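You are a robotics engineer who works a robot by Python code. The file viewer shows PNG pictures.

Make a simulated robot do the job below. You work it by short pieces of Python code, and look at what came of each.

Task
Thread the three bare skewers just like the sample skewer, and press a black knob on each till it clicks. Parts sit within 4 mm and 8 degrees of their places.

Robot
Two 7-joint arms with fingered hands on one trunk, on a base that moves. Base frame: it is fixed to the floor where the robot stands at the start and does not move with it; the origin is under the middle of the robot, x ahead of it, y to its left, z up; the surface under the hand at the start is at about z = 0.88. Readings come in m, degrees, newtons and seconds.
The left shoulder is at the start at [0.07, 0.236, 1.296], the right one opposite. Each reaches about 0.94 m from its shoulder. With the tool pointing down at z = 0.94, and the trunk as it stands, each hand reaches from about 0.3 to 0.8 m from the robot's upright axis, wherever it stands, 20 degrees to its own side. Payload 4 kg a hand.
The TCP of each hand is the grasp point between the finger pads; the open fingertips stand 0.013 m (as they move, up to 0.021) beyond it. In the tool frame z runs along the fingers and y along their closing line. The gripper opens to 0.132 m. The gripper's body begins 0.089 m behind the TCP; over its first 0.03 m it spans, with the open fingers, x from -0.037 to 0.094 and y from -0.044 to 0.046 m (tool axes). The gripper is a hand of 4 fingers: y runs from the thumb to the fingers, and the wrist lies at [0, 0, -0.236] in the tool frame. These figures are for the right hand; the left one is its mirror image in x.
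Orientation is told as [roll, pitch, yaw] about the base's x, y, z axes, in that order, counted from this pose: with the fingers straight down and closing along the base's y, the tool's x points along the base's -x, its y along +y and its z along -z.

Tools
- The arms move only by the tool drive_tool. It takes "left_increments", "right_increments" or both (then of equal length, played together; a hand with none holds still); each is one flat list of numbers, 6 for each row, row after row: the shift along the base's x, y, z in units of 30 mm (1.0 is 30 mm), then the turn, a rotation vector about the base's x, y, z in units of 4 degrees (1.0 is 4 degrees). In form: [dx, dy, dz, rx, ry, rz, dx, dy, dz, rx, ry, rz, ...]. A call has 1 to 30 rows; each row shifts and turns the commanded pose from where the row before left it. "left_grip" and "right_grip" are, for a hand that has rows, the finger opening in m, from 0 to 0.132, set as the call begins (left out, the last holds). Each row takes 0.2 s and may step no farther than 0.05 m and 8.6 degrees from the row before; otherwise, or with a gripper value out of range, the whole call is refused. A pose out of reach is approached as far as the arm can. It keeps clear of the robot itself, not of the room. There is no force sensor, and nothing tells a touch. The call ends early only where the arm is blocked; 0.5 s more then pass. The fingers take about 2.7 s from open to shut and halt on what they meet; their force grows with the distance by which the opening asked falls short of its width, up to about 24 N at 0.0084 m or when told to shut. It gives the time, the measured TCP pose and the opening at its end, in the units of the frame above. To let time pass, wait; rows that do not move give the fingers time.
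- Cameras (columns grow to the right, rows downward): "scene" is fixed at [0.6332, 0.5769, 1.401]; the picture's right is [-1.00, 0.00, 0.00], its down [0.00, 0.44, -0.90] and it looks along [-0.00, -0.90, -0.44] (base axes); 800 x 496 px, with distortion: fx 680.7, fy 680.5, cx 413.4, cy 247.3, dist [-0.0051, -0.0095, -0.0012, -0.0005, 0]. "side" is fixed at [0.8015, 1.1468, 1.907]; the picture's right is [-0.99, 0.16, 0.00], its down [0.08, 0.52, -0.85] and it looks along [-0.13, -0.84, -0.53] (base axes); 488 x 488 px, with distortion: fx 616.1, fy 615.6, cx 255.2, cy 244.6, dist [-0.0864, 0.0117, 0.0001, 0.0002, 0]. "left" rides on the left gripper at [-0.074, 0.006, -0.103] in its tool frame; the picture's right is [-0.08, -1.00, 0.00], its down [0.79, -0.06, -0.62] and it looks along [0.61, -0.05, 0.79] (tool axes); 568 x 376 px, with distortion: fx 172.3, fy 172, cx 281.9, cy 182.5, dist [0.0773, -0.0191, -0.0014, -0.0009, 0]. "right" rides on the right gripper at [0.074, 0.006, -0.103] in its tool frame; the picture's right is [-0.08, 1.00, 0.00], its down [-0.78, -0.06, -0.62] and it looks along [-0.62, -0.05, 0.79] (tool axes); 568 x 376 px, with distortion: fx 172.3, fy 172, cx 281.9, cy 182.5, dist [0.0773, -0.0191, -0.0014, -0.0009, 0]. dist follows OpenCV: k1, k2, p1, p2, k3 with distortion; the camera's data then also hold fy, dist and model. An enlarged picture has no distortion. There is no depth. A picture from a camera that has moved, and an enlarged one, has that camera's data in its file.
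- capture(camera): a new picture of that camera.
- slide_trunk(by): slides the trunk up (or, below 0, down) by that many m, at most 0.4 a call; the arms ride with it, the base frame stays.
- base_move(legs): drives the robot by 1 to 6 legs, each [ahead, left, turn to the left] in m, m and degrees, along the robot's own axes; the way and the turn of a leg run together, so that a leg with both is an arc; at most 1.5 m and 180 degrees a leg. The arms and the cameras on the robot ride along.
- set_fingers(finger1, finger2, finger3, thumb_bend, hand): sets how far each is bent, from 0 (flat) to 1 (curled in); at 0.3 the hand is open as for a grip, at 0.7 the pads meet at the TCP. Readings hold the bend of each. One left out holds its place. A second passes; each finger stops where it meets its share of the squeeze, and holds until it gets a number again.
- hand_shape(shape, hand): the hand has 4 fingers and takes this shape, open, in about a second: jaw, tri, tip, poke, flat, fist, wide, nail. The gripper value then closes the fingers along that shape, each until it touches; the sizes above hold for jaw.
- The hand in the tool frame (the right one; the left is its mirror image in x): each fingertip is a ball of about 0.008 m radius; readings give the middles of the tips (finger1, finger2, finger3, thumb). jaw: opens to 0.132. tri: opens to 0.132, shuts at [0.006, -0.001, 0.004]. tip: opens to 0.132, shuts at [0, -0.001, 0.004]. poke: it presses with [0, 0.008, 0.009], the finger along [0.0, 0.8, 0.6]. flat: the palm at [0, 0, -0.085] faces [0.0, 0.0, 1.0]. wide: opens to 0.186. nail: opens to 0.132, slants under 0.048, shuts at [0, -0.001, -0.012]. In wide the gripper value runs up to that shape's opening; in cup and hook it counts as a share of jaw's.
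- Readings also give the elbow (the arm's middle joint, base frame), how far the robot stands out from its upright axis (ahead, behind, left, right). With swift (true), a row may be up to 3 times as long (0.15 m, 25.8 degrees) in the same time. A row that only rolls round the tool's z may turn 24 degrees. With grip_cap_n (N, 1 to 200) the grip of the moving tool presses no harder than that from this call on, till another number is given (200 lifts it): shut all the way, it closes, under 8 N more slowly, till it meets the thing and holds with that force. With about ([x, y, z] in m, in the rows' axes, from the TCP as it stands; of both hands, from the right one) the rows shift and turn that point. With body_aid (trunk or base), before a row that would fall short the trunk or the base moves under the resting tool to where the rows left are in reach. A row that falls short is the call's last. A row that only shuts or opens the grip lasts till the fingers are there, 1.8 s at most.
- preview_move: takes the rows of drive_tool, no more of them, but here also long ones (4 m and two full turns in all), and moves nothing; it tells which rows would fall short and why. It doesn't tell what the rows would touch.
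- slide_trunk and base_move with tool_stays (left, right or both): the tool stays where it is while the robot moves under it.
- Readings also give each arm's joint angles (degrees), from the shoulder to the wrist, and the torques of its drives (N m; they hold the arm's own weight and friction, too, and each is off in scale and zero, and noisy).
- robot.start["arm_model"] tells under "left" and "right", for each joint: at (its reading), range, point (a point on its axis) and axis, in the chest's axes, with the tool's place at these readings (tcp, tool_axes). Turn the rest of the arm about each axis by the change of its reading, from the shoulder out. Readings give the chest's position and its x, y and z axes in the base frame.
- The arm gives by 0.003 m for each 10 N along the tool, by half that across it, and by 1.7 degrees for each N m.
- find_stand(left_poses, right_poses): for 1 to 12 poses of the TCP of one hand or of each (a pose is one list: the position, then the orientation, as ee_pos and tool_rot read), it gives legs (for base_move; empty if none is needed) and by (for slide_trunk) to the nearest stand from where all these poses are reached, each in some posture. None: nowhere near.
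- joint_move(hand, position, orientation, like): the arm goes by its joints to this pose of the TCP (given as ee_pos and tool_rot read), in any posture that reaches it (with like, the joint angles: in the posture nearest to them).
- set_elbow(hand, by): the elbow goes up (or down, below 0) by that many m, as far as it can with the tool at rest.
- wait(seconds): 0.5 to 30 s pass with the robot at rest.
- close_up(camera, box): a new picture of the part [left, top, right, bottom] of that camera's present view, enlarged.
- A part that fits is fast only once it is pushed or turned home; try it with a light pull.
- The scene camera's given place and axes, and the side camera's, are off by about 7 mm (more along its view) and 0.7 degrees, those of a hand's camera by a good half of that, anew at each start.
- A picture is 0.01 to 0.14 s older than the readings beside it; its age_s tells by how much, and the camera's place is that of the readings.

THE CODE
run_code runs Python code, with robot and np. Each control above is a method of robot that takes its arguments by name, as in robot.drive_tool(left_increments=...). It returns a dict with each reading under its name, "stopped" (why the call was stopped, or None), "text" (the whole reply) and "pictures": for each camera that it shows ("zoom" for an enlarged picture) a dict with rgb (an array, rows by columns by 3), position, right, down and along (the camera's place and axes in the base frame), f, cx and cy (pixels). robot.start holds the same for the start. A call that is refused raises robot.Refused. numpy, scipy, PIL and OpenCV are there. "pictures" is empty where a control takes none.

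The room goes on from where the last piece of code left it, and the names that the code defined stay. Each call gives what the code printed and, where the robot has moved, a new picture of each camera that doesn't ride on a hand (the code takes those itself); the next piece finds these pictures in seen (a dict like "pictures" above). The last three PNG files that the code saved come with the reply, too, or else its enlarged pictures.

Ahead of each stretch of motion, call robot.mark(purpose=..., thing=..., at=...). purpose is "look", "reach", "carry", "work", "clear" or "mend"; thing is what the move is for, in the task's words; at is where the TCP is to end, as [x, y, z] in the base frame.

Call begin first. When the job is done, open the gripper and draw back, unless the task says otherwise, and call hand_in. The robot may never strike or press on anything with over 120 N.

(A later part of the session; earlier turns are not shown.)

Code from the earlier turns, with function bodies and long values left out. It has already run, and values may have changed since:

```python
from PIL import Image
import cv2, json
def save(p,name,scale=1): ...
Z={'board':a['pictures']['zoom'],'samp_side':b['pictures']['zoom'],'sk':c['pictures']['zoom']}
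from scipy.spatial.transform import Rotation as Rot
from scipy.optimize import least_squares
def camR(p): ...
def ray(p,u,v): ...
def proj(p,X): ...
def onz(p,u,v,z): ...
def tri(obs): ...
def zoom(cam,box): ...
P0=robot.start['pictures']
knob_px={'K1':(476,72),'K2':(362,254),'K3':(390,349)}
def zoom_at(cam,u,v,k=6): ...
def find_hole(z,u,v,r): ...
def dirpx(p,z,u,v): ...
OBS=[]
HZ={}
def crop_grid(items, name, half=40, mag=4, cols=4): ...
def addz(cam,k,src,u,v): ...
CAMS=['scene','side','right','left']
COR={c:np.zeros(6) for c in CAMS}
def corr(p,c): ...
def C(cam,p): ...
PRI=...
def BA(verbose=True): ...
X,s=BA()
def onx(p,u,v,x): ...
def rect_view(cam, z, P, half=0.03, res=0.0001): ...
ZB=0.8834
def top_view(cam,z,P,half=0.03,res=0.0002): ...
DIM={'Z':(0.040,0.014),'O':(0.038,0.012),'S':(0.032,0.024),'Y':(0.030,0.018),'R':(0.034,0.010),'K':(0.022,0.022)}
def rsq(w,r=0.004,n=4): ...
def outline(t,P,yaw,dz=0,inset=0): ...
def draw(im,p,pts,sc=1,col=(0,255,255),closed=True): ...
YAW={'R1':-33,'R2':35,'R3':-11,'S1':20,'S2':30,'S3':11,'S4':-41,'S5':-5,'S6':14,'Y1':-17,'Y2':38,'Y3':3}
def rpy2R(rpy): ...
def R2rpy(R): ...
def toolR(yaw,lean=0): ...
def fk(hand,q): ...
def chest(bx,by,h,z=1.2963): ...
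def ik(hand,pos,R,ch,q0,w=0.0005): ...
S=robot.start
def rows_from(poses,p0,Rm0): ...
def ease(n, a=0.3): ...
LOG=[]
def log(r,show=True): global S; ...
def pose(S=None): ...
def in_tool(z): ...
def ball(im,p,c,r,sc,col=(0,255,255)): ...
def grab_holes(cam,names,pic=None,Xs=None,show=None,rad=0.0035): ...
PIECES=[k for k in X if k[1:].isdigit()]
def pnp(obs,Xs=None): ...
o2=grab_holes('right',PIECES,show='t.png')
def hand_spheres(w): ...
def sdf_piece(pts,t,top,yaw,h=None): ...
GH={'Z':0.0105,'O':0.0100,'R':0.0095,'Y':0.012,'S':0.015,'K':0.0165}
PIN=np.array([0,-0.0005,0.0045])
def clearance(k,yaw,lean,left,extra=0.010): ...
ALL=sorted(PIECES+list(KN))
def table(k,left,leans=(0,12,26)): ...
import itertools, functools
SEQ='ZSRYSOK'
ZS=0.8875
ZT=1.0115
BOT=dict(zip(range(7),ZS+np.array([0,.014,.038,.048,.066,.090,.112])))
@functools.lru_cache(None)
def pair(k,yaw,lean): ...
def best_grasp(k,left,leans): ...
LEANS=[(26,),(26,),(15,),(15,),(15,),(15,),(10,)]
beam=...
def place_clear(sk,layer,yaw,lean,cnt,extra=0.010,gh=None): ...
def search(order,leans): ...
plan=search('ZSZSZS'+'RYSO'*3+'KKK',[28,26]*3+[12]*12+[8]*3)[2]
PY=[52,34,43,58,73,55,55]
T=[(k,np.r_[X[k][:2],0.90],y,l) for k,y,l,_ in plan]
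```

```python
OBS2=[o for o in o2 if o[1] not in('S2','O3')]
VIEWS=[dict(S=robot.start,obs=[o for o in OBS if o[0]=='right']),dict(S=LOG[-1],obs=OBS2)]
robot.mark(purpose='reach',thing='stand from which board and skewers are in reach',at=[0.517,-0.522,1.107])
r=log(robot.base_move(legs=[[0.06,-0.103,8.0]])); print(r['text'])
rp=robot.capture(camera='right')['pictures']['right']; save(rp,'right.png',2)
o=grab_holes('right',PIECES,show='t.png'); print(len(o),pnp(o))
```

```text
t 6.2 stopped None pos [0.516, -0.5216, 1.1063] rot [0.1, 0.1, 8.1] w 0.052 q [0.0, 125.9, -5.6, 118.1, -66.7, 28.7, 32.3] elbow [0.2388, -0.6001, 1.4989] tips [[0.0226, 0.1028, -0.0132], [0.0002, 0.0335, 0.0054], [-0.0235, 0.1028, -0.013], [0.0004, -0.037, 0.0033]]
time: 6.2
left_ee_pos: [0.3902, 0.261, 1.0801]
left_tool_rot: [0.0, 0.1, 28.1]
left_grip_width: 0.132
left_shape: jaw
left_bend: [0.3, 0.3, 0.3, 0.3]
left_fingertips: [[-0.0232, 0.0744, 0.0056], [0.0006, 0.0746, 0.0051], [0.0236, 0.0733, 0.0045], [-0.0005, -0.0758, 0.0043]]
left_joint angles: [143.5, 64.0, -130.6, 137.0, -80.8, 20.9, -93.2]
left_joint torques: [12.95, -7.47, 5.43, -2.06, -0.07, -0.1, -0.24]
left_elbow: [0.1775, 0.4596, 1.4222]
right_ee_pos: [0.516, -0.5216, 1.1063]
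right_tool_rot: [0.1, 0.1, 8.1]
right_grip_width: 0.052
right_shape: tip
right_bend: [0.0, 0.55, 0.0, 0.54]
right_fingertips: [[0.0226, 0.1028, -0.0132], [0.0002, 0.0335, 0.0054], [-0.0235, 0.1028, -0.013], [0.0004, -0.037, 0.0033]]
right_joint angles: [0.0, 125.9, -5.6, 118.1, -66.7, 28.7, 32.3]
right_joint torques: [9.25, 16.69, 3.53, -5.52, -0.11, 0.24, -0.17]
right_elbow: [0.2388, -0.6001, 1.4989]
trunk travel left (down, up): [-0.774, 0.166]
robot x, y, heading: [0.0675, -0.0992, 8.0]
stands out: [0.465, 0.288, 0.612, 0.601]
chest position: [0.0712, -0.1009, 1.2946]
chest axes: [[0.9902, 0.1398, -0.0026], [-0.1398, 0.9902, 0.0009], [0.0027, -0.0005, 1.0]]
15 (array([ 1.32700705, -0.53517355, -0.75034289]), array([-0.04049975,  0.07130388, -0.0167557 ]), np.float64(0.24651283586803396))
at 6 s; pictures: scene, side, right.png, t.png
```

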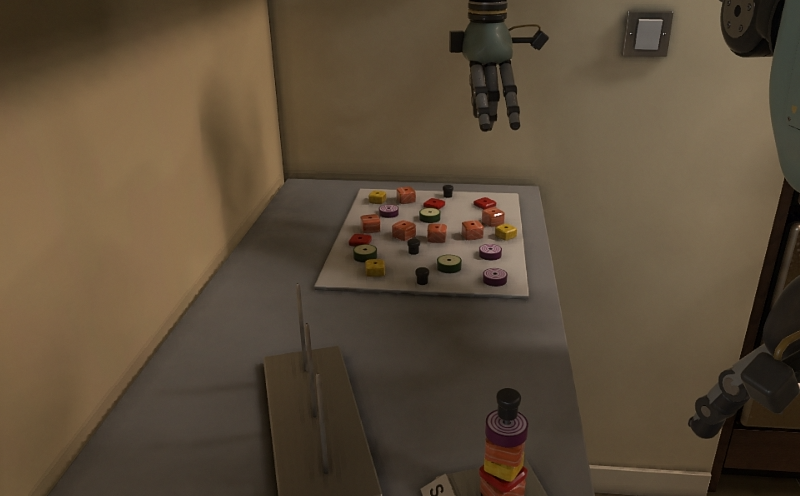

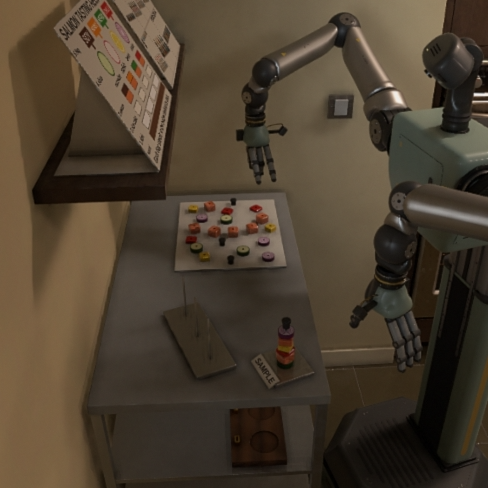

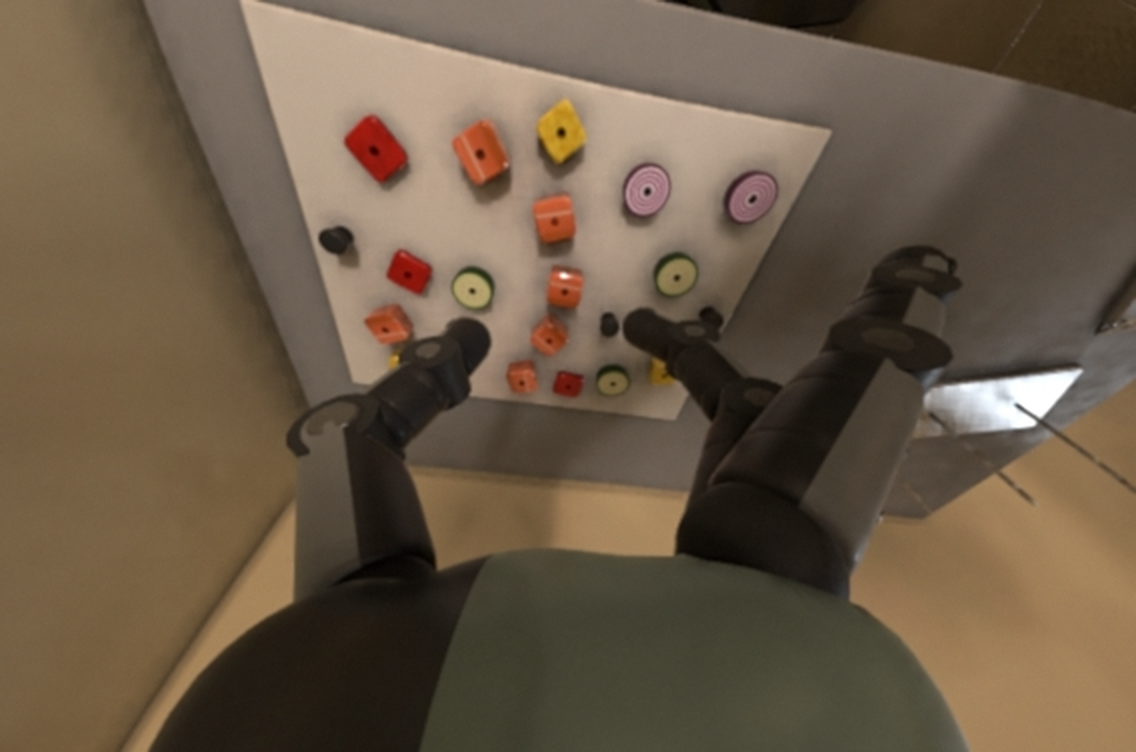

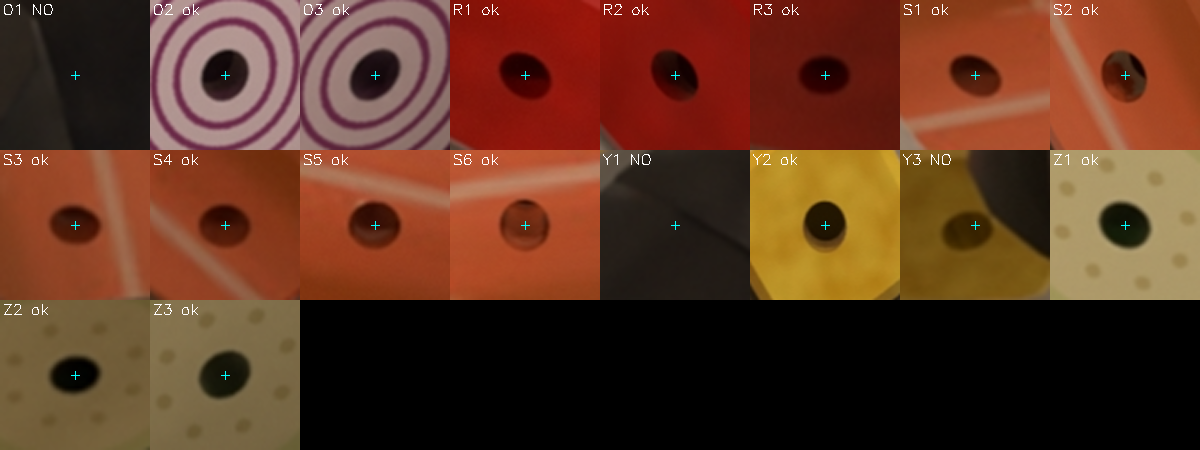

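```python
VIEWS.append(dict(S=LOG[-1],obs=[x for x in o if x[1] not in('S2','Y2','S6','R2')]))
def chest_now(): return np.array(S['chest position']),np.array(S['chest axes']).T
def grasp_pose(k,yaw,lean,dz=0):
    R=toolR(yaw,lean); return np.r_[X[k][:2],ZB+GH[k[0]]+dz]-R@PIN,R
pg,Rg=grasp_pose('Z3',10,28,0.09)
qn=np.array(S['right_joint angles'])
for seed in ([95,70,-105,120,-50,-25,30],[125,70,-125,120,-50,-25,30],[70,70,-80,120,-50,-25,30]):
    q,e,pts=ik('right',pg,Rg,chest_now(),np.array(seed,float)); print(q.round(0),round(e,4),pts[3].round(3))
q1,e,pts=ik('right',pg,Rg,chest_now(),np.array([95,70,-105,120,-50,-25,30.]))
for s_ in np.linspace(0,1,9):
    p,R,pts=fk('right',qn+(q1-qn)*s_); c=chest_now(); print(round(s_,2),(c[1]@p+c[0]).round(3),R2rpy(c[1]@R).round(0),(c[1]@pts[3]+c[0]).round(3))
```

```text
[  97.   89. -103.  134.  -64.  -22.   38.] 0.0 [ 0.257 -0.66   1.293]
[ 122.   88. -129.  134.  -63.  -22.   38.] 0.0 [ 0.258 -0.66   1.298]
[ 72.  89. -78. 134. -64. -22.  38.] 0.0 [ 0.257 -0.66   1.29 ]
0.0 [ 0.513 -0.522  1.11 ] [-0. -0.  8.] [ 0.24  -0.599  1.496]
0.12 [ 0.502 -0.551  1.091] [ 0. -4.  3.] [ 0.205 -0.623  1.47 ]
0.25 [ 0.496 -0.561  1.065] [ 2. -8. -1.] [ 0.181 -0.642  1.435]
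0.38 [ 0.497 -0.554  1.037] [  4. -11.  -3.] [ 0.169 -0.656  1.398]
0.5 [ 0.505 -0.533  1.011] [  6. -14.  -4.] [ 0.17  -0.665  1.361]
0.62 [ 0.519 -0.503  0.992] [  6. -17.  -2.] [ 0.183 -0.67   1.329]
0.75 [ 0.536 -0.469  0.982] [  6. -20.   1.] [ 0.203 -0.67   1.306]
0.88 [ 0.554 -0.437  0.981] [  4. -24.   5.] [ 0.23  -0.666  1.294]
1.0 [ 0.572 -0.41   0.988] [  0. -28.  10.] [ 0.257 -0.66   1.293]
at 6 s; pictures: none, as the robot has not moved
```

```python
def L(a): return [float(x) for x in a]
robot.mark(purpose='reach',thing='zucchini slice',at=L(grasp_pose('Z3',10,28)[0]))
r=log(robot.joint_move(hand='right',position=L(pg),orientation=L(R2rpy(Rg)),like=[100,88,-106,134,-64,-22,38])); print(pg, r['chest position'])
rp=robot.capture(camera='right')['pictures']['right']; save(rp,'right.png',2)
o=grab_holes('right',PIECES,show='t.png'); print(len(o),pnp(o))
```

```text
t 10.6 stopped None pos [0.572, -0.4101, 0.9875] rot [0.0, -27.7, 10.1] w 0.052 q [82.0, 89.1, -86.8, 134.3, -65.0, -21.9, 38.2] elbow [0.2561, -0.6613, 1.2892] tips [[0.0226, 0.1028, -0.0132], [0.0002, 0.0335, 0.0054], [-0.0235, 0.1028, -0.013], [0.0004, -0.037, 0.0033]]
[ 0.57224444 -0.40975368  0.98787326] [0.0693, -0.0987, 1.2923]
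11 (array([-1.8505023 ,  0.26722688,  0.11782426]), array([-0.04585853, -0.05618064, -0.07312208]), np.float64(0.3684692985552085))
at 11 s; pictures: scene, side, right.png, t.png
```

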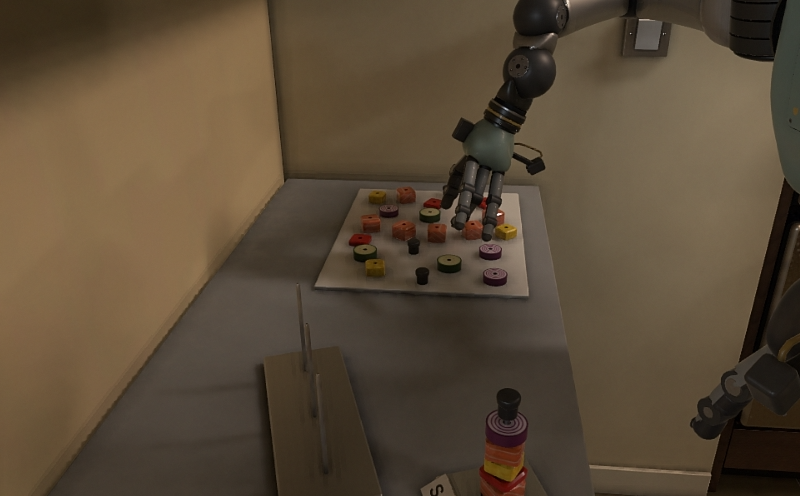

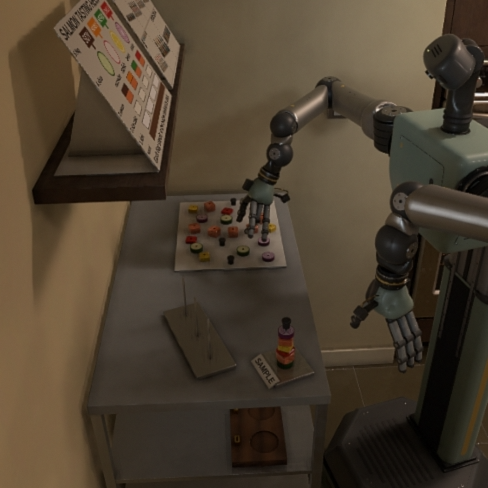

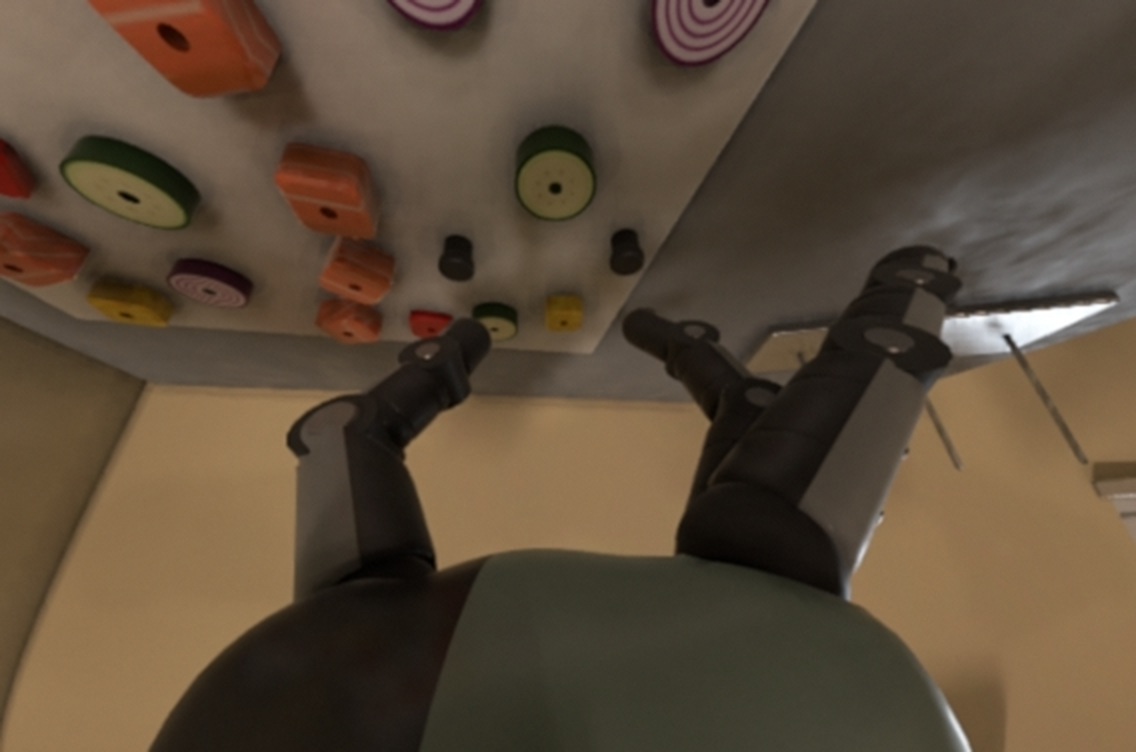

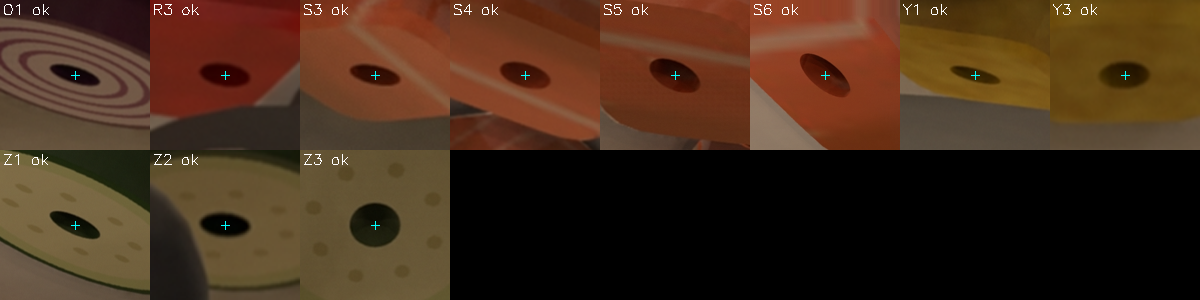

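```python
VIEWS.append(dict(S=LOG[-1],obs=o))
FIX=[o_ for o_ in OBS if o_[0]!='right']
U,_,Vt=np.linalg.svd(np.mean([camR(v['obs'][0][2])@rpy2R(v['S']['right_tool_rot']) for v in VIEWS],0)); Rct=U@Vt; print(Rct.round(4))
print([ (rpy2R(v['S']['right_tool_rot']).T@(v['obs'][0][2]['position']-v['S']['right_ee_pos'])).round(4) for v in VIEWS])
TZ=[zoom_at('right',*uv) for uv in [(233,170),(322,164),(457,137)]]
def show_tips(tips,rads,name='t.png'):
    T=[]
    for z,c,rr in zip(TZ,tips,rads):
        im=cv2.resize(np.clip((z['rgb']/255.)**0.6*300,0,255).astype(np.uint8),None,fx=1,fy=1); ball(im,in_tool(z),np.array(c),rr,1); T.append(im)
    Image.fromarray(np.vstack([np.hstack(T[:2]),np.hstack([T[2],T[2]*0])])).save(name)
show_tips([(0,-0.036,0.004),(0,0.034,0.005),(0.023,0.103,-0.013)],[0.0095,0.008,0.008])
z=zoom('scene',[420,165,553,247]); im=cv2.resize(np.clip((z['rgb']/255.)**0.6*300,0,255).astype(np.uint8),None,fx=1.5,fy=1.5,interpolation=cv2.INTER_CUBIC); p,R=pose()
for c,rr in [((0,-0.036,0.004),.0095),((0,0.034,0.005),.008),((0.023,0.103,-0.013),.008),((-0.023,0.103,-0.013),.008)]: ball(im,C('scene',z),p+R@np.array(c),rr,1.5)
Image.fromarray(im).save('t2.png'); Z['tipscene']=z
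```

```text
[[-7.870e-02  9.969e-01  2.000e-04]
 [-7.842e-01 -6.180e-02 -6.174e-01]
 [-6.155e-01 -4.870e-02  7.867e-01]]
[array([ 0.0743,  0.0071, -0.1041]), array([ 0.0726,  0.0059, -0.1044]), array([ 0.0739,  0.0061, -0.1053]), array([ 0.0741,  0.0067, -0.1039])]
at 11 s; pictures: t.png, t2.png
```

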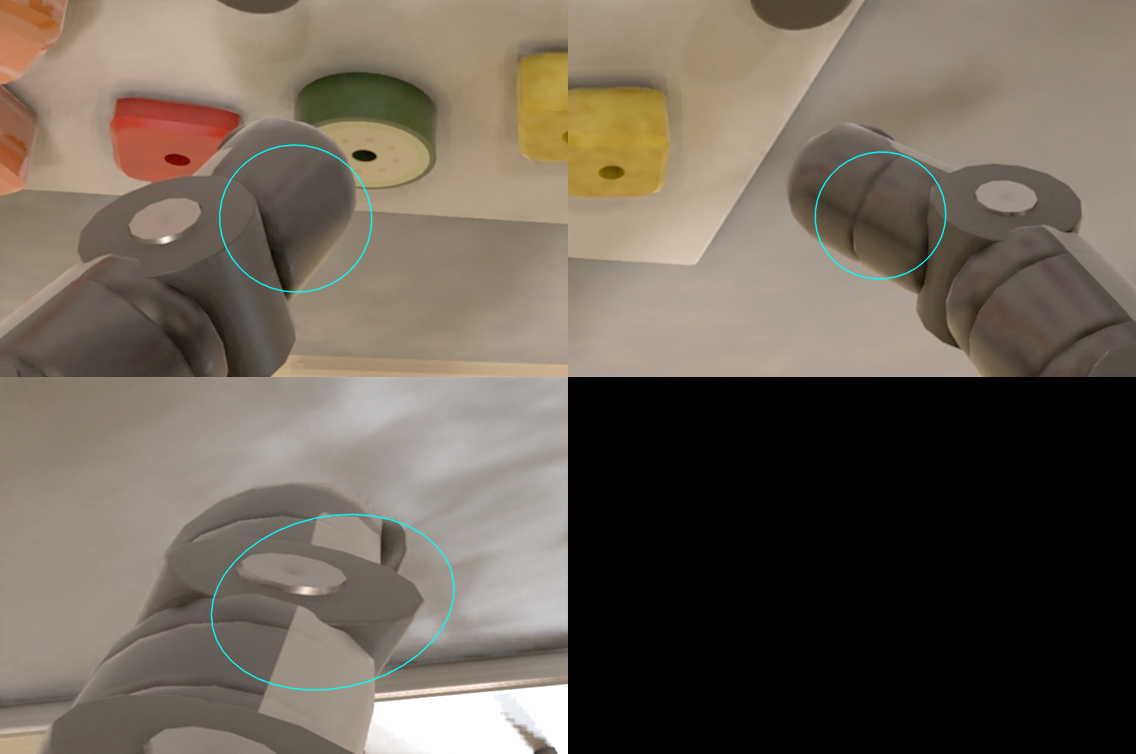

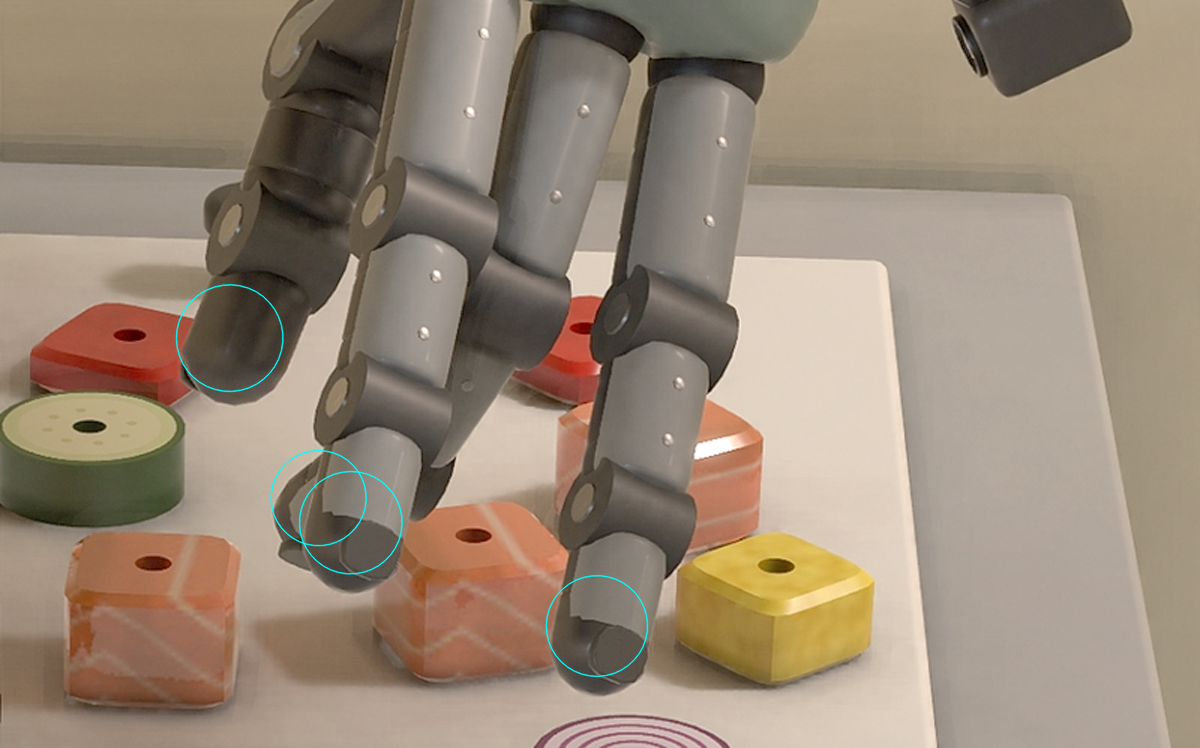

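```python
TC=np.array([0.0739,0.0062,-0.1038])
def cam_at(z,p,R,c):
    q=dict(z); q['position']=p+R@TC; q['right'],q['down'],q['along']=Rct@R.T; return corr(q,c)
def meas_pose(v):
    p,R=pose(v['S']); z=v['obs'][0][2] if v['obs'] else v['pic']
    U,_,Vt=np.linalg.svd(camR(z).T@Rct); R2=U@Vt
    Rm=Rot.from_matrix([R,R2]).mean().as_matrix()
    return (p+z['position']-Rm@TC)/2,Rm
TIPOBS=[(TZ[0],(0,-0.0363,0.004),283,191,3),(TZ[1],(0,0.034,0.005),284,187,3),(TZ[2],(0.023,0.103,-0.013),283,196,8)]
TIPFIX=[('scene',3,Z['tipscene'],c,u/1.5,v/1.5) for c,u,v in [((0,-0.0363,0.004),234,351),((-0.023,0.103,-0.013),355,540),((0.023,0.103,-0.013),603,644)]]
from scipy.sparse import lil_matrix
def BA2(verbose=False):
    names=sorted({o_[1] for o_ in FIX if o_[1] in X0names}); idx={n:i for i,n in enumerate(names)}
    MP=[meas_pose(v) for v in VIEWS]; nv=len(VIEWS)
    x0=np.concatenate([np.concatenate([COR[c] for c in CAMS]),np.ravel([X[n] for n in names]),np.ravel([v.get('d',np.zeros(6)) for v in VIEWS])])
    def nrm(z,u,v): return np.array([(u-z['cx'])/z['f'],(v-z['cy'])/z['f']])
    def pack(obs): return np.array([idx[o_[1]] for o_ in obs]),np.array([nrm(*o_[2:5]) for o_ in obs]),np.array([o_[2]['f']/(0.5 if o_[1][1:].isdigit() else 1.0) for o_ in obs])
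    def res(cam,P,pk):
        c=(P[pk[0]]-cam['position'])@camR(cam).T; return ((c[:,:2]/c[:,2:]-pk[1])*pk[2][:,None]).ravel()
    FP={c:([o_ for o_ in FIX if o_[0]==c][0][2],pack([o_ for o_ in FIX if o_[0]==c])) for c in ('scene','side','left')}
    VP=[pack(v['obs']) for v in VIEWS]
    def f(x):
        cc={c:x[6*i:6*i+6] for i,c in enumerate(CAMS)}; P=x[24:24+3*len(names)].reshape(-1,3); D=x[24+3*len(names):].reshape(-1,6); r=[]
        for c,(z,pk) in FP.items(): r.append(res(corr(z,cc[c]),P,pk)*(0.3 if c=='left' else 1))
        TP=[(MP[i][0]+D[i,:3],Rot.from_rotvec(D[i,3:]).as_matrix()@MP[i][1]) for i in range(nv)]
        for i,v in enumerate(VIEWS): r.append(res(cam_at({},*TP[i],cc['right']),P,VP[i]))
        r.append((D/([0.0004]*3+[0.0012]*3)).ravel())
        for z,c,u,v,sg in TIPOBS: r.append((proj(cam_at(z,np.zeros(3),np.eye(3),cc['right']),np.array(c))[0]-[u,v])/sg)
        for cam,i,z,c,u,v in TIPFIX: r.append((proj(corr(z,cc[cam]),TP[i][0]+TP[i][1]@np.array(c))[0]-[u,v])/2.5)
        for c in CAMS: r.append(cc[c]/PRI[c])
        zs=np.array([P[idx[n],2]-DIM[n[0]][1] for n in names if n[1:].isdigit()]); r.append((zs-zs.mean())/0.00015)
        for s_ in 'ABC': r.append((P[idx[s_],:2]-P[idx[s_+'b'],:2])/0.0001)
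        for suf in ['','b']:
            zs=np.array([P[idx[s_+suf],2] for s_ in 'ABC']); r.append((zs-zs.mean())/0.0001)
        return np.concatenate(r)
    s=least_squares(f,x0,x_scale=0.001,loss='soft_l1',f_scale=1.5)
    sd=np.sqrt(np.diag(np.linalg.inv(s.jac.T@s.jac)))
    for i,c in enumerate(CAMS):
        COR[c]=s.x[6*i:6*i+6]; print(c,(COR[c][:3]*1000).round(1),np.degrees(COR[c][3:]).round(2),(sd[6*i:6*i+3]*1000).round(1))
    for n in names: X[n]=s.x[24+3*idx[n]:27+3*idx[n]]
    for v,d in zip(VIEWS,s.x[24+3*len(names):].reshape(-1,6)): v['d']=d
    print('view errors',[(v['d'][:3]*1000).round(1).tolist() for v in VIEWS])
    global ZB,ZT,ZS,BOT
    ZB=np.mean([X[n][2]-DIM[n[0]][1] for n in names if n[1:].isdigit()]); ZT=np.mean([X[s_][2] for s_ in 'ABC']); ZS=ZT-0.124
    BOT=dict(zip(range(7),ZS+np.array([0,.014,.038,.048,.066,.090,.112])))
    print('rms',np.sqrt(np.mean(s.fun**2)).round(2),np.abs(s.fun).max().round(1),'ZB',ZB.round(4),'ZT',ZT.round(4),'ZSm',X['Bb'][2].round(4))
    for n in (names if verbose else ['A','B','C','Z3']): print(n,X[n].round(4),(sd[24+3*idx[n]:27+3*idx[n]]*1000).round(2))
X0names=set(PIECES)|{'A','B','C','Ab','Bb','Cb'}
BA2()
show_tips([(0,-0.0363,0.004),(0,0.034,0.005),(0.023,0.103,-0.013)],[0.009,0.008,0.008])
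```

```text
scene [-0.8 -4.8  5.1] [-0.17  0.16 -0.24] [1.5 0.8 2.2]
side [ 3.2  1.6 -2.4] [ 0.1  -0.36 -0.37] [2.4 1.5 3.7]
right [ 2.5  3.4 -5.6] [0.05 0.17 0.13] [0.4 0.3 0.4]
left [ 0.8 -0.9 -1.8] [-0.09 -0.01  0.  ] [2.  1.9 2.7]
view errors [[-0.2, 0.2, -0.1], [0.0, -0.0, 0.3], [0.5, -0.5, -0.5], [-0.2, 0.2, 0.2]]
rms 0.39 1.4 ZB 0.8874 ZT 1.0154 ZSm 0.8916
A [ 0.7689 -0.1278  1.0153] [0.84 0.92 0.56]
B [ 0.7464 -0.0404  1.0154] [0.88 1.01 0.57]
C [0.7239 0.0469 1.0154] [0.93 1.12 0.58]
Z3 [ 0.5752 -0.408   0.9015] [0.45 0.45 0.53]
at 11 s; pictures: t.png
```

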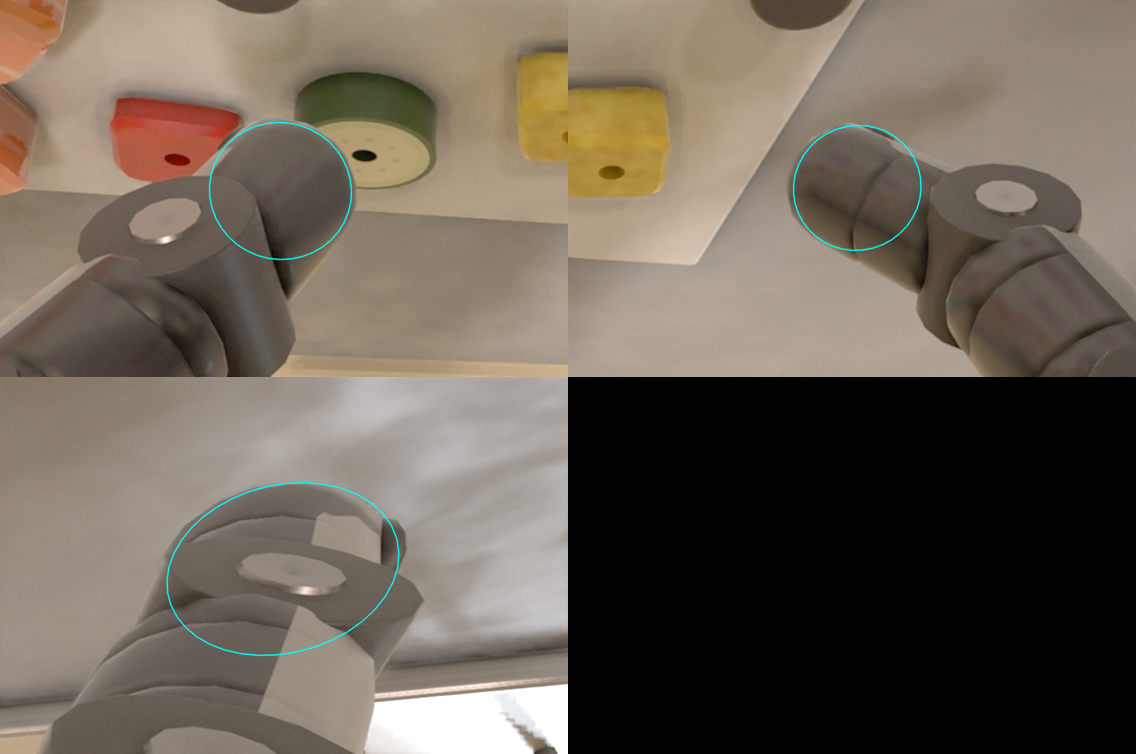

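```python
# knob places from their outlines in the scene and hand cameras
def knob_prof(): return [(0.0085,0.0),(0.009,0.001),(0.009,0.013),(0.011,0.015),(0.011,0.019),(0.0098,0.0213),(0.008,0.022)]
def knob_sil(p,base,sc=1,shape=None,R=np.eye(3)):
    t=np.linspace(0,2*np.pi,36,endpoint=False); m=np.zeros(shape,np.uint8); pr=knob_prof()
    for (r1,z1),(r2,z2) in zip(pr[:-1],pr[1:]):
        P=np.vstack([np.c_[r1*np.cos(t),r1*np.sin(t),0*t+z1],np.c_[r2*np.cos(t),r2*np.sin(t),0*t+z2]])@R.T+base
        uv=(proj(p,P)+0.5)*sc-0.5; cv2.fillConvexPoly(m,cv2.convexHull(np.round(uv*16).astype(np.int32)),255,cv2.LINE_AA,4)
    return m
def view_cam(z,v):
    p,R=meas_pose(v); d=v.get('d',np.zeros(6)); return cam_at(z,p+d[:3],Rot.from_rotvec(d[3:]).as_matrix()@R,COR['right'])
from scipy.optimize import minimize
T=[]
for k in ['K1','K2','K3']:
    z=HZ['scene',k]; p=C('scene',z); g=z['rgb'].astype(float).mean(2); dark=np.clip((55-g)/20+0.5,0,1)
    b0=onz(C('scene',Z['board']),*knob_px[k],ZB+0.022)
    f=lambda x: -((knob_sil(p,np.r_[b0[:2]+x*1e-3,ZB],1,g.shape)/255.)*(2*dark-1)).sum()
    s=minimize(f,[0,0],method='Nelder-Mead',options=dict(initial_simplex=[[0,0],[1.5,0],[0,2]],xatol=0.02))
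    X[k]=np.r_[b0[:2]+s.x*1e-3,ZB+0.022]; print(k,X[k].round(4),s.x)
    for cam,zz in [('scene',z),('right',None)]:
        if zz is None:
            u,v=proj(C('right',rp),X[k]-[0,0,0.011])[0]
            if not(0<u<568 and 0<v<376): T.append(np.zeros((240,240,3),np.uint8)); continue
            zz=zoom_at('right',u,v); pp=view_cam(zz,VIEWS[-1])
        else: pp=p
        im=np.clip((zz['rgb']/255.)**0.6*300,0,255).astype(np.uint8); m=knob_sil(pp,X[k]-[0,0,0.022],1,im.shape[:2])
        cs,_=cv2.findContours((m>127).astype(np.uint8),cv2.RETR_EXTERNAL,cv2.CHAIN_APPROX_NONE); cv2.drawContours(im,cs,-1,(0,255,255),1)
        T.append(cv2.getRectSubPix(im,(240,240),tuple(proj(pp,X[k]-[0,0,0.011])[0])))
Image.fromarray(np.hstack(T)).save('t.png')
def shelf_gap(P):
    P=np.atleast_2d(P); dx=(0.7695+(P[:,1]+0.128)*0.1013)-P[:,0]; dz=1.38-P[:,2]
    return np.hypot(np.maximum(dx,0),np.maximum(dz,0))
def shelf_clear(tcp,R): return float(shelf_gap(tcp-R[:,2]*0.3145)[0]-0.043)
pair.cache_clear()
PY=[52,34,43,58,73,55,45]
@functools.lru_cache(None)
def pc(sk,layer,lean,cnt):
    r=place_clear(sk,layer,PY[layer],lean,dict(zip('ABC',cnt)))
    return min(min(v+(4 if j==sk else 0) for j,v in r.items())/1000,shelf_clear(np.r_[X[sk][:2],1.058],toolR(PY[layer],lean))-0.003)
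@functools.lru_cache(None)
def bg(k,left,ln): return best_grasp(k,left,(ln,))
beam=[(1,0,[],tuple(ALL),(0,0,0))]
for i in range(21):
    nb={}
    for mn,sm,seq,left,cnt in beam:
        for si,sk in enumerate('ABC'):
            ly=cnt[si]
            if ly==7 or (i==0 and si!=0) or (ly==6 and min(cnt)<6): continue
            for k in left:
                if k[0]!=SEQ[ly] or (i==0 and k!='Z3'): continue
                for ln in ((29,) if ly==0 else (8,15) if ly==6 else (12,19,26)):
                    c=pc(sk,ly,ln,cnt)
                    if c<0.006: continue
                    g=bg(k,left,ln); l2=tuple(j for j in left if j!=k); c2=tuple(n_+(j==si) for j,n_ in enumerate(cnt))
                    e=(min(mn,g[1],c,0.008),sm+g[0]+min(c,0.018)-ln*3e-5+0.0005*(len(seq)>0 and 'ABC'.index(seq[-1][1])==(si-1)%3),seq+[(k,sk,g[2],ln,round(g[1]*1000),round(c*1000))],l2,c2)
                    if (l2,c2) not in nb or e[:2]>nb[l2,c2][:2]: nb[l2,c2]=e
    beam=sorted(nb.values(),key=lambda e:(round(e[0],3),e[1]),reverse=True)[:150]
for e in beam[0][2]: print(e)
```

```text
K1 [ 0.5621 -0.7185  0.9094] [ 0.01017402 -3.4867287 ]
K2 [ 0.6324 -0.4647  0.9094] [ 0.32681747 -3.59476593]
K3 [ 0.6194 -0.3594  0.9094] [-0.05459442 -0.52333583]
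Traceback (most recent call last):
  File "code28", line 58, in <module>
    for e in beam[0][2]: print(e)
             ~~~~^^^
IndexError: list index out of range
at 11 s; pictures: t.png
```

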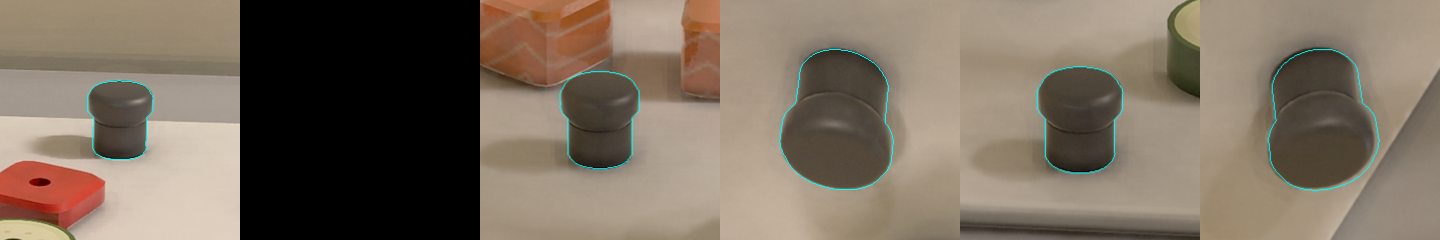

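```python
print(i)
for sk in 'ABC':
    for ly in range(7):
        print(sk,SEQ[ly],[(ln,round(1000*shelf_clear(np.r_[X[sk][:2],1.058],toolR(PY[ly],ln))),round(1000*pc(sk,ly,ln,(ly,ly,ly)))) for ln in (8,12,15,19,26,29)])
```

```text
20
A Z [(8, -17, -20), (12, -5, -13), (15, 5, -7), (19, 18, 1), (26, 41, 7), (29, 52, 11)]
A S [(8, -7, -10), (12, 10, 1), (15, 23, 3), (19, 40, 6), (26, 71, 11), (29, 84, 13)]
A R [(8, -12, -15), (12, 3, 0), (15, 14, 11), (19, 30, 20), (26, 57, 24), (29, 69, 24)]
A Y [(8, -20, -23), (12, -10, -13), (15, -2, -5), (19, 9, 6), (26, 30, 22), (29, 40, 22)]
A S [(8, -29, -32), (12, -23, -26), (15, -18, -21), (19, -11, -14), (26, 5, 2), (29, 13, 10)]
A O [(8, -19, -22), (12, -7, -10), (15, 1, -2), (19, 13, 10), (26, 36, 26), (29, 46, 26)]
A K [(8, -13, -16), (12, 2, -1), (15, 12, 9), (19, 27, 18), (26, 54, 18), (29, 65, 18)]
B Z [(8, 13, -18), (12, 26, -13), (15, 35, -7), (19, 47, 1), (26, 70, 7), (29, 80, 11)]
B S [(8, 24, -1), (12, 41, 1), (15, 54, 3), (19, 71, 6), (26, 101, 11), (29, 114, 13)]
B R [(8, 19, 13), (12, 34, 15), (15, 45, 18), (19, 60, 20), (26, 86, 19), (29, 98, 18)]
B Y [(8, 9, 6), (12, 20, 17), (15, 28, 22), (19, 38, 22), (26, 58, 22), (29, 67, 21)]
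B S [(8, -1, -4), (12, 4, 1), (15, 8, 5), (19, 15, 12), (26, 28, 23), (29, 35, 23)]
B O [(8, 11, 8), (12, 23, 20), (15, 31, 26), (19, 43, 26), (26, 64, 26), (29, 74, 26)]
B K [(8, 18, 15), (12, 32, 18), (15, 43, 18), (19, 57, 18), (26, 83, 18), (29, 94, 18)]
C Z [(8, 44, -18), (12, 56, -13), (15, 65, -7), (19, 78, 1), (26, 100, 7), (29, 109, 11)]
C S [(8, 55, 1), (12, 72, 1), (15, 84, 3), (19, 101, 7), (26, 131, 17), (29, 144, 19)]
C R [(8, 50, 19), (12, 65, 19), (15, 76, 20), (19, 90, 22), (26, 117, 19), (29, 128, 18)]
C Y [(8, 40, 22), (12, 50, 22), (15, 58, 22), (19, 69, 22), (26, 88, 22), (29, 96, 21)]
C S [(8, 30, 23), (12, 34, 23), (15, 38, 23), (19, 44, 23), (26, 55, 23), (29, 61, 23)]
C O [(8, 42, 26), (12, 53, 26), (15, 62, 26), (19, 73, 26), (26, 94, 26), (29, 103, 26)]
C K [(8, 49, 18), (12, 63, 18), (15, 73, 18), (19, 88, 18), (26, 113, 18), (29, 124, 18)]
at 11 s; pictures: none, as the robot has not moved
```

```python
@functools.lru_cache(None)
def pc(sk,layer,lean,cnt):
    r=place_clear(sk,layer,PY[layer],lean,dict(zip('ABC',cnt)))
    return min(min(v+(4 if j==sk else 0) for j,v in r.items())/1000,shelf_clear(np.r_[X[sk][:2],1.058],toolR(min(PY[layer],55),lean))-0.005)
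beam=[(1,0,[],tuple(ALL),(0,0,0))]
for i in range(21):
    nb={}
    for mn,sm,seq,left,cnt in beam:
        for si,sk in enumerate('ABC'):
            ly=cnt[si]
            if ly==7 or (i==0 and si!=0) or (ly==6 and min(cnt)<6): continue
            for k in left:
                if k[0]!=SEQ[ly] or (i==0 and k!='Z3'): continue
                for ln in ((29,) if ly==0 else (26,) if ly==1 else (8,17) if ly==6 else (14,22)):
                    c=pc(sk,ly,ln,cnt)
                    if c<0.006: continue
                    g=bg(k,left,ln); l2=tuple(j for j in left if j!=k); c2=tuple(n_+(j==si) for j,n_ in enumerate(cnt))
                    e=(min(mn,g[1],c,0.007),sm+g[0]+min(c,0.018)-ln*3e-5+0.0005*(len(seq)>0 and 'ABC'.index(seq[-1][1])==(si-1)%3),seq+[(k,sk,g[2],ln,round(g[1]*1000),round(c*1000))],l2,c2)
                    if (l2,c2) not in nb or e[:2]>nb[l2,c2][:2]: nb[l2,c2]=e
    beam=sorted(nb.values(),key=lambda e:(round(e[0],3),e[1]),reverse=True)[:250]
    if not beam: print('dead',i);break
for e in beam[0][2]: print(e)
```

```text
('Z3', 'A', 10, 29, 16, 11)
('Z2', 'B', -45, 29, 16, 11)
('S6', 'A', 14, 26, 9, 11)
('Z1', 'C', 40, 29, 12, 11)
('R2', 'A', 35, 22, 14, 22)
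('S5', 'B', -5, 26, 24, 11)
('S2', 'C', -60, 26, 32, 16)
('Y2', 'A', 38, 22, 46, 18)
('S1', 'A', 20, 22, 13, 18)
('R1', 'B', 57, 14, 44, 8)
('O2', 'A', 20, 22, 16, 18)
('Y3', 'B', 3, 14, 43, 19)
('S3', 'B', 11, 22, 6, 23)
('R3', 'C', -11, 14, 33, 8)
('O3', 'B', 20, 14, 50, 23)
('Y1', 'C', -17, 14, 16, 19)
('S4', 'C', 49, 14, 22, 23)
('O1', 'C', 20, 14, 49, 26)
('K1', 'A', 20, 17, 37, 15)
('K3', 'B', 20, 17, 48, 18)
('K2', 'C', 20, 8, 50, 18)
at 11 s; pictures: none, as the robot has not moved
```

```python
PLAN=[e[:4] for e in beam[0][2]]
LEFT=list(ALL); CNT={'A':0,'B':0,'C':0}
SAMPLE=onz(C('scene',Z['sknob']),603/1.5,386/1.5,ZS+0.102)
UP=np.array([0,0,1.])
def view_pose(v):
    p,R=meas_pose(v); d=v.get('d',np.zeros(6)); return p+d[:3],Rot.from_rotvec(d[3:]).as_matrix()@R
EST=view_pose(VIEWS[-1])
def slerp(Ra,Rb,s): return Rot.from_rotvec(Rot.from_matrix(Rb@Ra.T).as_rotvec()*s).as_matrix()@Ra
def smooth(x): x=np.clip(x,0,1); return x*x*(3-2*x)
def bez(ctrl,t):
    from math import comb
    n=len(ctrl)-1; return sum(comb(n,i)*((1-t)**(n-i)*t**i)[:,None]*np.array(c) for i,c in enumerate(ctrl))
def timed(P,Rs,vmax=0.044,acc=0.012,v0=0.008,v1=0.004,rmax=8.0):
    # resample a dense path into rows, gently at both ends
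    dl=np.linalg.norm(np.diff(P,axis=0),axis=1)
    da=np.array([np.degrees(Rot.from_matrix(b@a.T).magnitude()) for a,b in zip(Rs[:-1],Rs[1:])])
    ds=np.maximum(np.maximum(dl,da/rmax*vmax),1e-7); s_=np.r_[0,np.cumsum(ds)]; sm=(s_[1:]+s_[:-1])/2
    v=np.minimum(vmax,np.minimum(np.sqrt(v0**2+2*acc*sm),np.sqrt(v1**2+2*acc*0.7*(s_[-1]-sm))))
    t=np.r_[0,np.cumsum(ds/v)]; n=max(1,int(np.ceil(t[-1]))); out=[]
    for tt in np.linspace(0,t[-1],n+1)[1:]:
        f=np.interp(tt,t,np.arange(len(t))); i=min(int(f),len(t)-2); f-=i
        out.append((P[i]*(1-f)+P[i+1]*f,slerp(Rs[i],Rs[i+1],f)))
    return out
def line(p,R,**kw):
    t=np.linspace(0,1,60); return timed(EST[0]+t[:,None]*(p-EST[0]),[slerp(EST[1],R,x) for x in t],**kw)
def world_sdf(pts,skip=()):
    D={}
    for j in LEFT:
        if j not in skip: D[j]=sdf_piece(pts,j[0],X[j],YAW.get(j,0))
    def cyl(c,r,top):
        dxy=np.hypot(*(pts[:,:2]-c[:2]).T)-r; dz=pts[:,2]-top
        return np.hypot(np.maximum(dxy,0),np.maximum(dz,0))+np.minimum(np.maximum(dxy,dz),0)
    for j in 'ABC':
        if j not in skip: D[j]=cyl(X[j],0.0025,ZT)
        if CNT[j] and j+'s' not in skip: D[j+'s']=cyl(X[j],0.022,BOT[CNT[j]] if CNT[j]<6 else ZS+0.102)
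        if CNT[j]==7 and j+'s' not in skip: D[j+'k']=cyl(X[j],0.011,ZT+0.01)
    D['sample']=cyl(SAMPLE,0.024,ZT+0.011)
    D['wall']=pts[:,1]+0.80+(pts[:,0]-0.36)*0.1
    return D
def check(poses,w,held=None,skip=(),start=None):
    hs=hand_spheres(w); prev=start or EST; res={}
    if held is not None:
        c,t=held; r=DIM[t][0]/2*(1.3 if t in 'SYR' else 1); a=np.linspace(0,2*np.pi,12,endpoint=False)
    for P,R in poses:
        for f in (0.33,0.66,1):
            p=prev[0]*(1-f)+P*f; Rr=slerp(prev[1],R,f); pts=hs[:,:3]@Rr.T+p; rad=hs[:,3]
            if held is not None:
                b=p+Rr@c-UP*DIM[t][1]; pts=np.vstack([pts,b,b+np.c_[r*np.cos(a),r*np.sin(a),0*a],b+0.5*np.c_[r*np.cos(a),r*np.sin(a),0*a]]); rad=np.r_[rad,np.zeros(25)]
            for j,d in world_sdf(pts,skip).items(): res[j]=min(res.get(j,1),(d-rad).min())
            res['shelf']=min(res.get('shelf',1),shelf_clear(p,Rr))
        prev=(P,R)
    return [(j,round(d*1000,1)) for j,d in sorted(res.items(),key=lambda e:e[1])[:4]]
def drive(poses,grip=None,cap=None,show=True):
    global EST
    rows=rows_from(poses,*EST); a=np.reshape(rows,(-1,6))
    assert len(a)<=30 and np.linalg.norm(a[:,:3],axis=1).max()*0.03<0.0499 and np.linalg.norm(a[:,3:],axis=1).max()*4<8.6,(len(a),a)
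    if np.abs(a).max()>0:
        pv=robot.preview_move(right_increments=rows)['text']
        assert 'every row is in reach' in pv,pv
    kw={}
    if grip is not None: kw['right_grip']=float(grip)
    if cap is not None: kw['grip_cap_n']=cap
    r=log(robot.drive_tool(right_increments=rows,**kw),False); EST=poses[-1]
    p,R=pose(); c=chest_now(); pts=fk('right',r['right_joint angles'])[2]@c[1].T+c[0]
    if show: print('t %.1f rows %d stopped %s'%(r['time'],len(a),r['stopped']),'read-goal mm',((p-EST[0])*1000).round(1),'deg',np.degrees(Rot.from_matrix(R@EST[1].T).as_rotvec()).round(1),'w',r['right_grip_width'],'q',np.round(r['right_joint angles']),'elbow',r['right_elbow'],'shelf %.3f'%(shelf_gap(pts[4])[0]-0.043))
    assert r['stopped'] is None,r['text']
    return r
def locate(names=None,show=None,add=True):
    # true pose of the hand from the holes that its camera sees, with the readings as a prior
    global EST
    pic=robot.capture(camera='right')['pictures']['right']
    v=dict(S=LOG[-1],obs=[],pic=pic); p,R=meas_pose(v)
    obs=grab_holes('right',[k for k in (names or LEFT) if k[0]!='K'],pic=pic,show=show)
    def fit(obs):
        def f(d): 
            Rr=Rot.from_rotvec(d[3:]).as_matrix()@R
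            return np.concatenate([(proj(cam_at(z,p+d[:3],Rr,COR['right']),X[k])[0]-[u,w])/0.7 for _,k,z,u,w in obs]+[d/([0.0005]*3+[0.0012]*3)])
        return least_squares(f,np.zeros(6),x_scale=1e-3,loss='soft_l1')
    s=fit(obs); e=np.linalg.norm(s.fun[:2*len(obs)].reshape(-1,2),axis=1); obs=[o_ for o_,ee in zip(obs,e) if ee<3]; s=fit(obs)
    v['obs']=obs; v['d']=s.x
    if add and len(obs)>=3: VIEWS.append(v)
    old=EST; EST=view_pose(v)
    print('located by',len(obs),'holes; true-reading mm',(s.x[:3]*1000).round(1),'true-goal mm',((EST[0]-old[0])*1000).round(1),'rms %.2f'%np.sqrt(np.mean(s.fun**2)))
    return pic
GH['Z']=0.011
pg,Rg=grasp_pose('Z3',10,29)
def carry_path(p0_,R0_,p1_,R1_,h0=0.10,h1=0.04):
    t=np.linspace(0,1,200); top=p1_[2]+h1
    d=p1_-p0_; d[2]=0
    ctrl=[p0_,p0_+UP*h0*0.6,np.r_[p0_[:2],max(top,p0_[2]+h0)],np.r_[(p0_+0.5*d)[:2],top+0.02],np.r_[p1_[:2],top],p1_]
    P=bez(ctrl,t); s_=np.linalg.norm((P-p0_)[:,:2],axis=1)/np.linalg.norm(d)
    return timed(P,[slerp(R0_,R1_,smooth((x-0.03)/0.9)*0.5+0.5*np.clip((x-0.03)/0.9,0,1)) for x in s_])
R1=toolR(52,29); p1=np.r_[X['A'][:2],ZT+0.014+GH['Z']]-R1@PIN
down=line(pg,Rg,vmax=0.03); cp=carry_path(pg,Rg,p1,R1)
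print(len(down),len(cp),check(down,0.052,skip=['Z3']),check(cp,0.04,held=(PIN+Rg.T@UP*0.003,'Z'),skip=['Z3'],start=(pg,Rg)))
print(robot.preview_move(right_increments=rows_from(down+cp,*EST))['text'])
robot.mark(purpose='reach',thing='zucchini slice',at=L(pg))
drive(down)
rp=locate(show='t.png'); save(rp,'right.png',2)
def bright(z,sc=1.5): return cv2.resize(np.clip((z['rgb']/255.)**0.65*290,0,255).astype(np.uint8),None,fx=sc,fy=sc,interpolation=cv2.INTER_CUBIC)
def look(cam,P,k=6):
    pic=P0[cam] if cam in('scene','side') else robot.capture(camera=cam)['pictures'][cam]
    return zoom_at(cam,*proj(C(cam,pic),P)[0],k)
Image.fromarray(bright(look('scene',X['Z3']))).save('t2.png')
```

```text
5 14 [('O3', np.float64(16.7)), ('S5', np.float64(30.1)), ('K3', np.float64(33.1)), ('K2', np.float64(35.1))] [('A', np.float64(14.0)), ('O3', np.float64(20.4)), ('K3', np.float64(34.0)), ('S5', np.float64(37.2))]
every row is in reach
right fingertips at the last pose, as now bent (base frame): [[0.67, -0.087, 1.044], [0.743, -0.107, 1.04], [0.695, -0.055, 1.067], [0.797, -0.15, 1.042]]
t 12.0 rows 5 stopped None read-goal mm [0.9 1.2 0.4] deg [ 0.  -0.1  0. ] w 0.052 q [ 70.  87. -95. 129. -44. -32.  26.] elbow [0.2658, -0.656, 1.2739] shelf 0.310
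located by 6 holes; true-reading mm [-0.1 -1.  -0.6] true-goal mm [ 1.  -0.   0.1] rms 0.62
at 12 s; pictures: scene, side, t.png, right.png, t2.png
```

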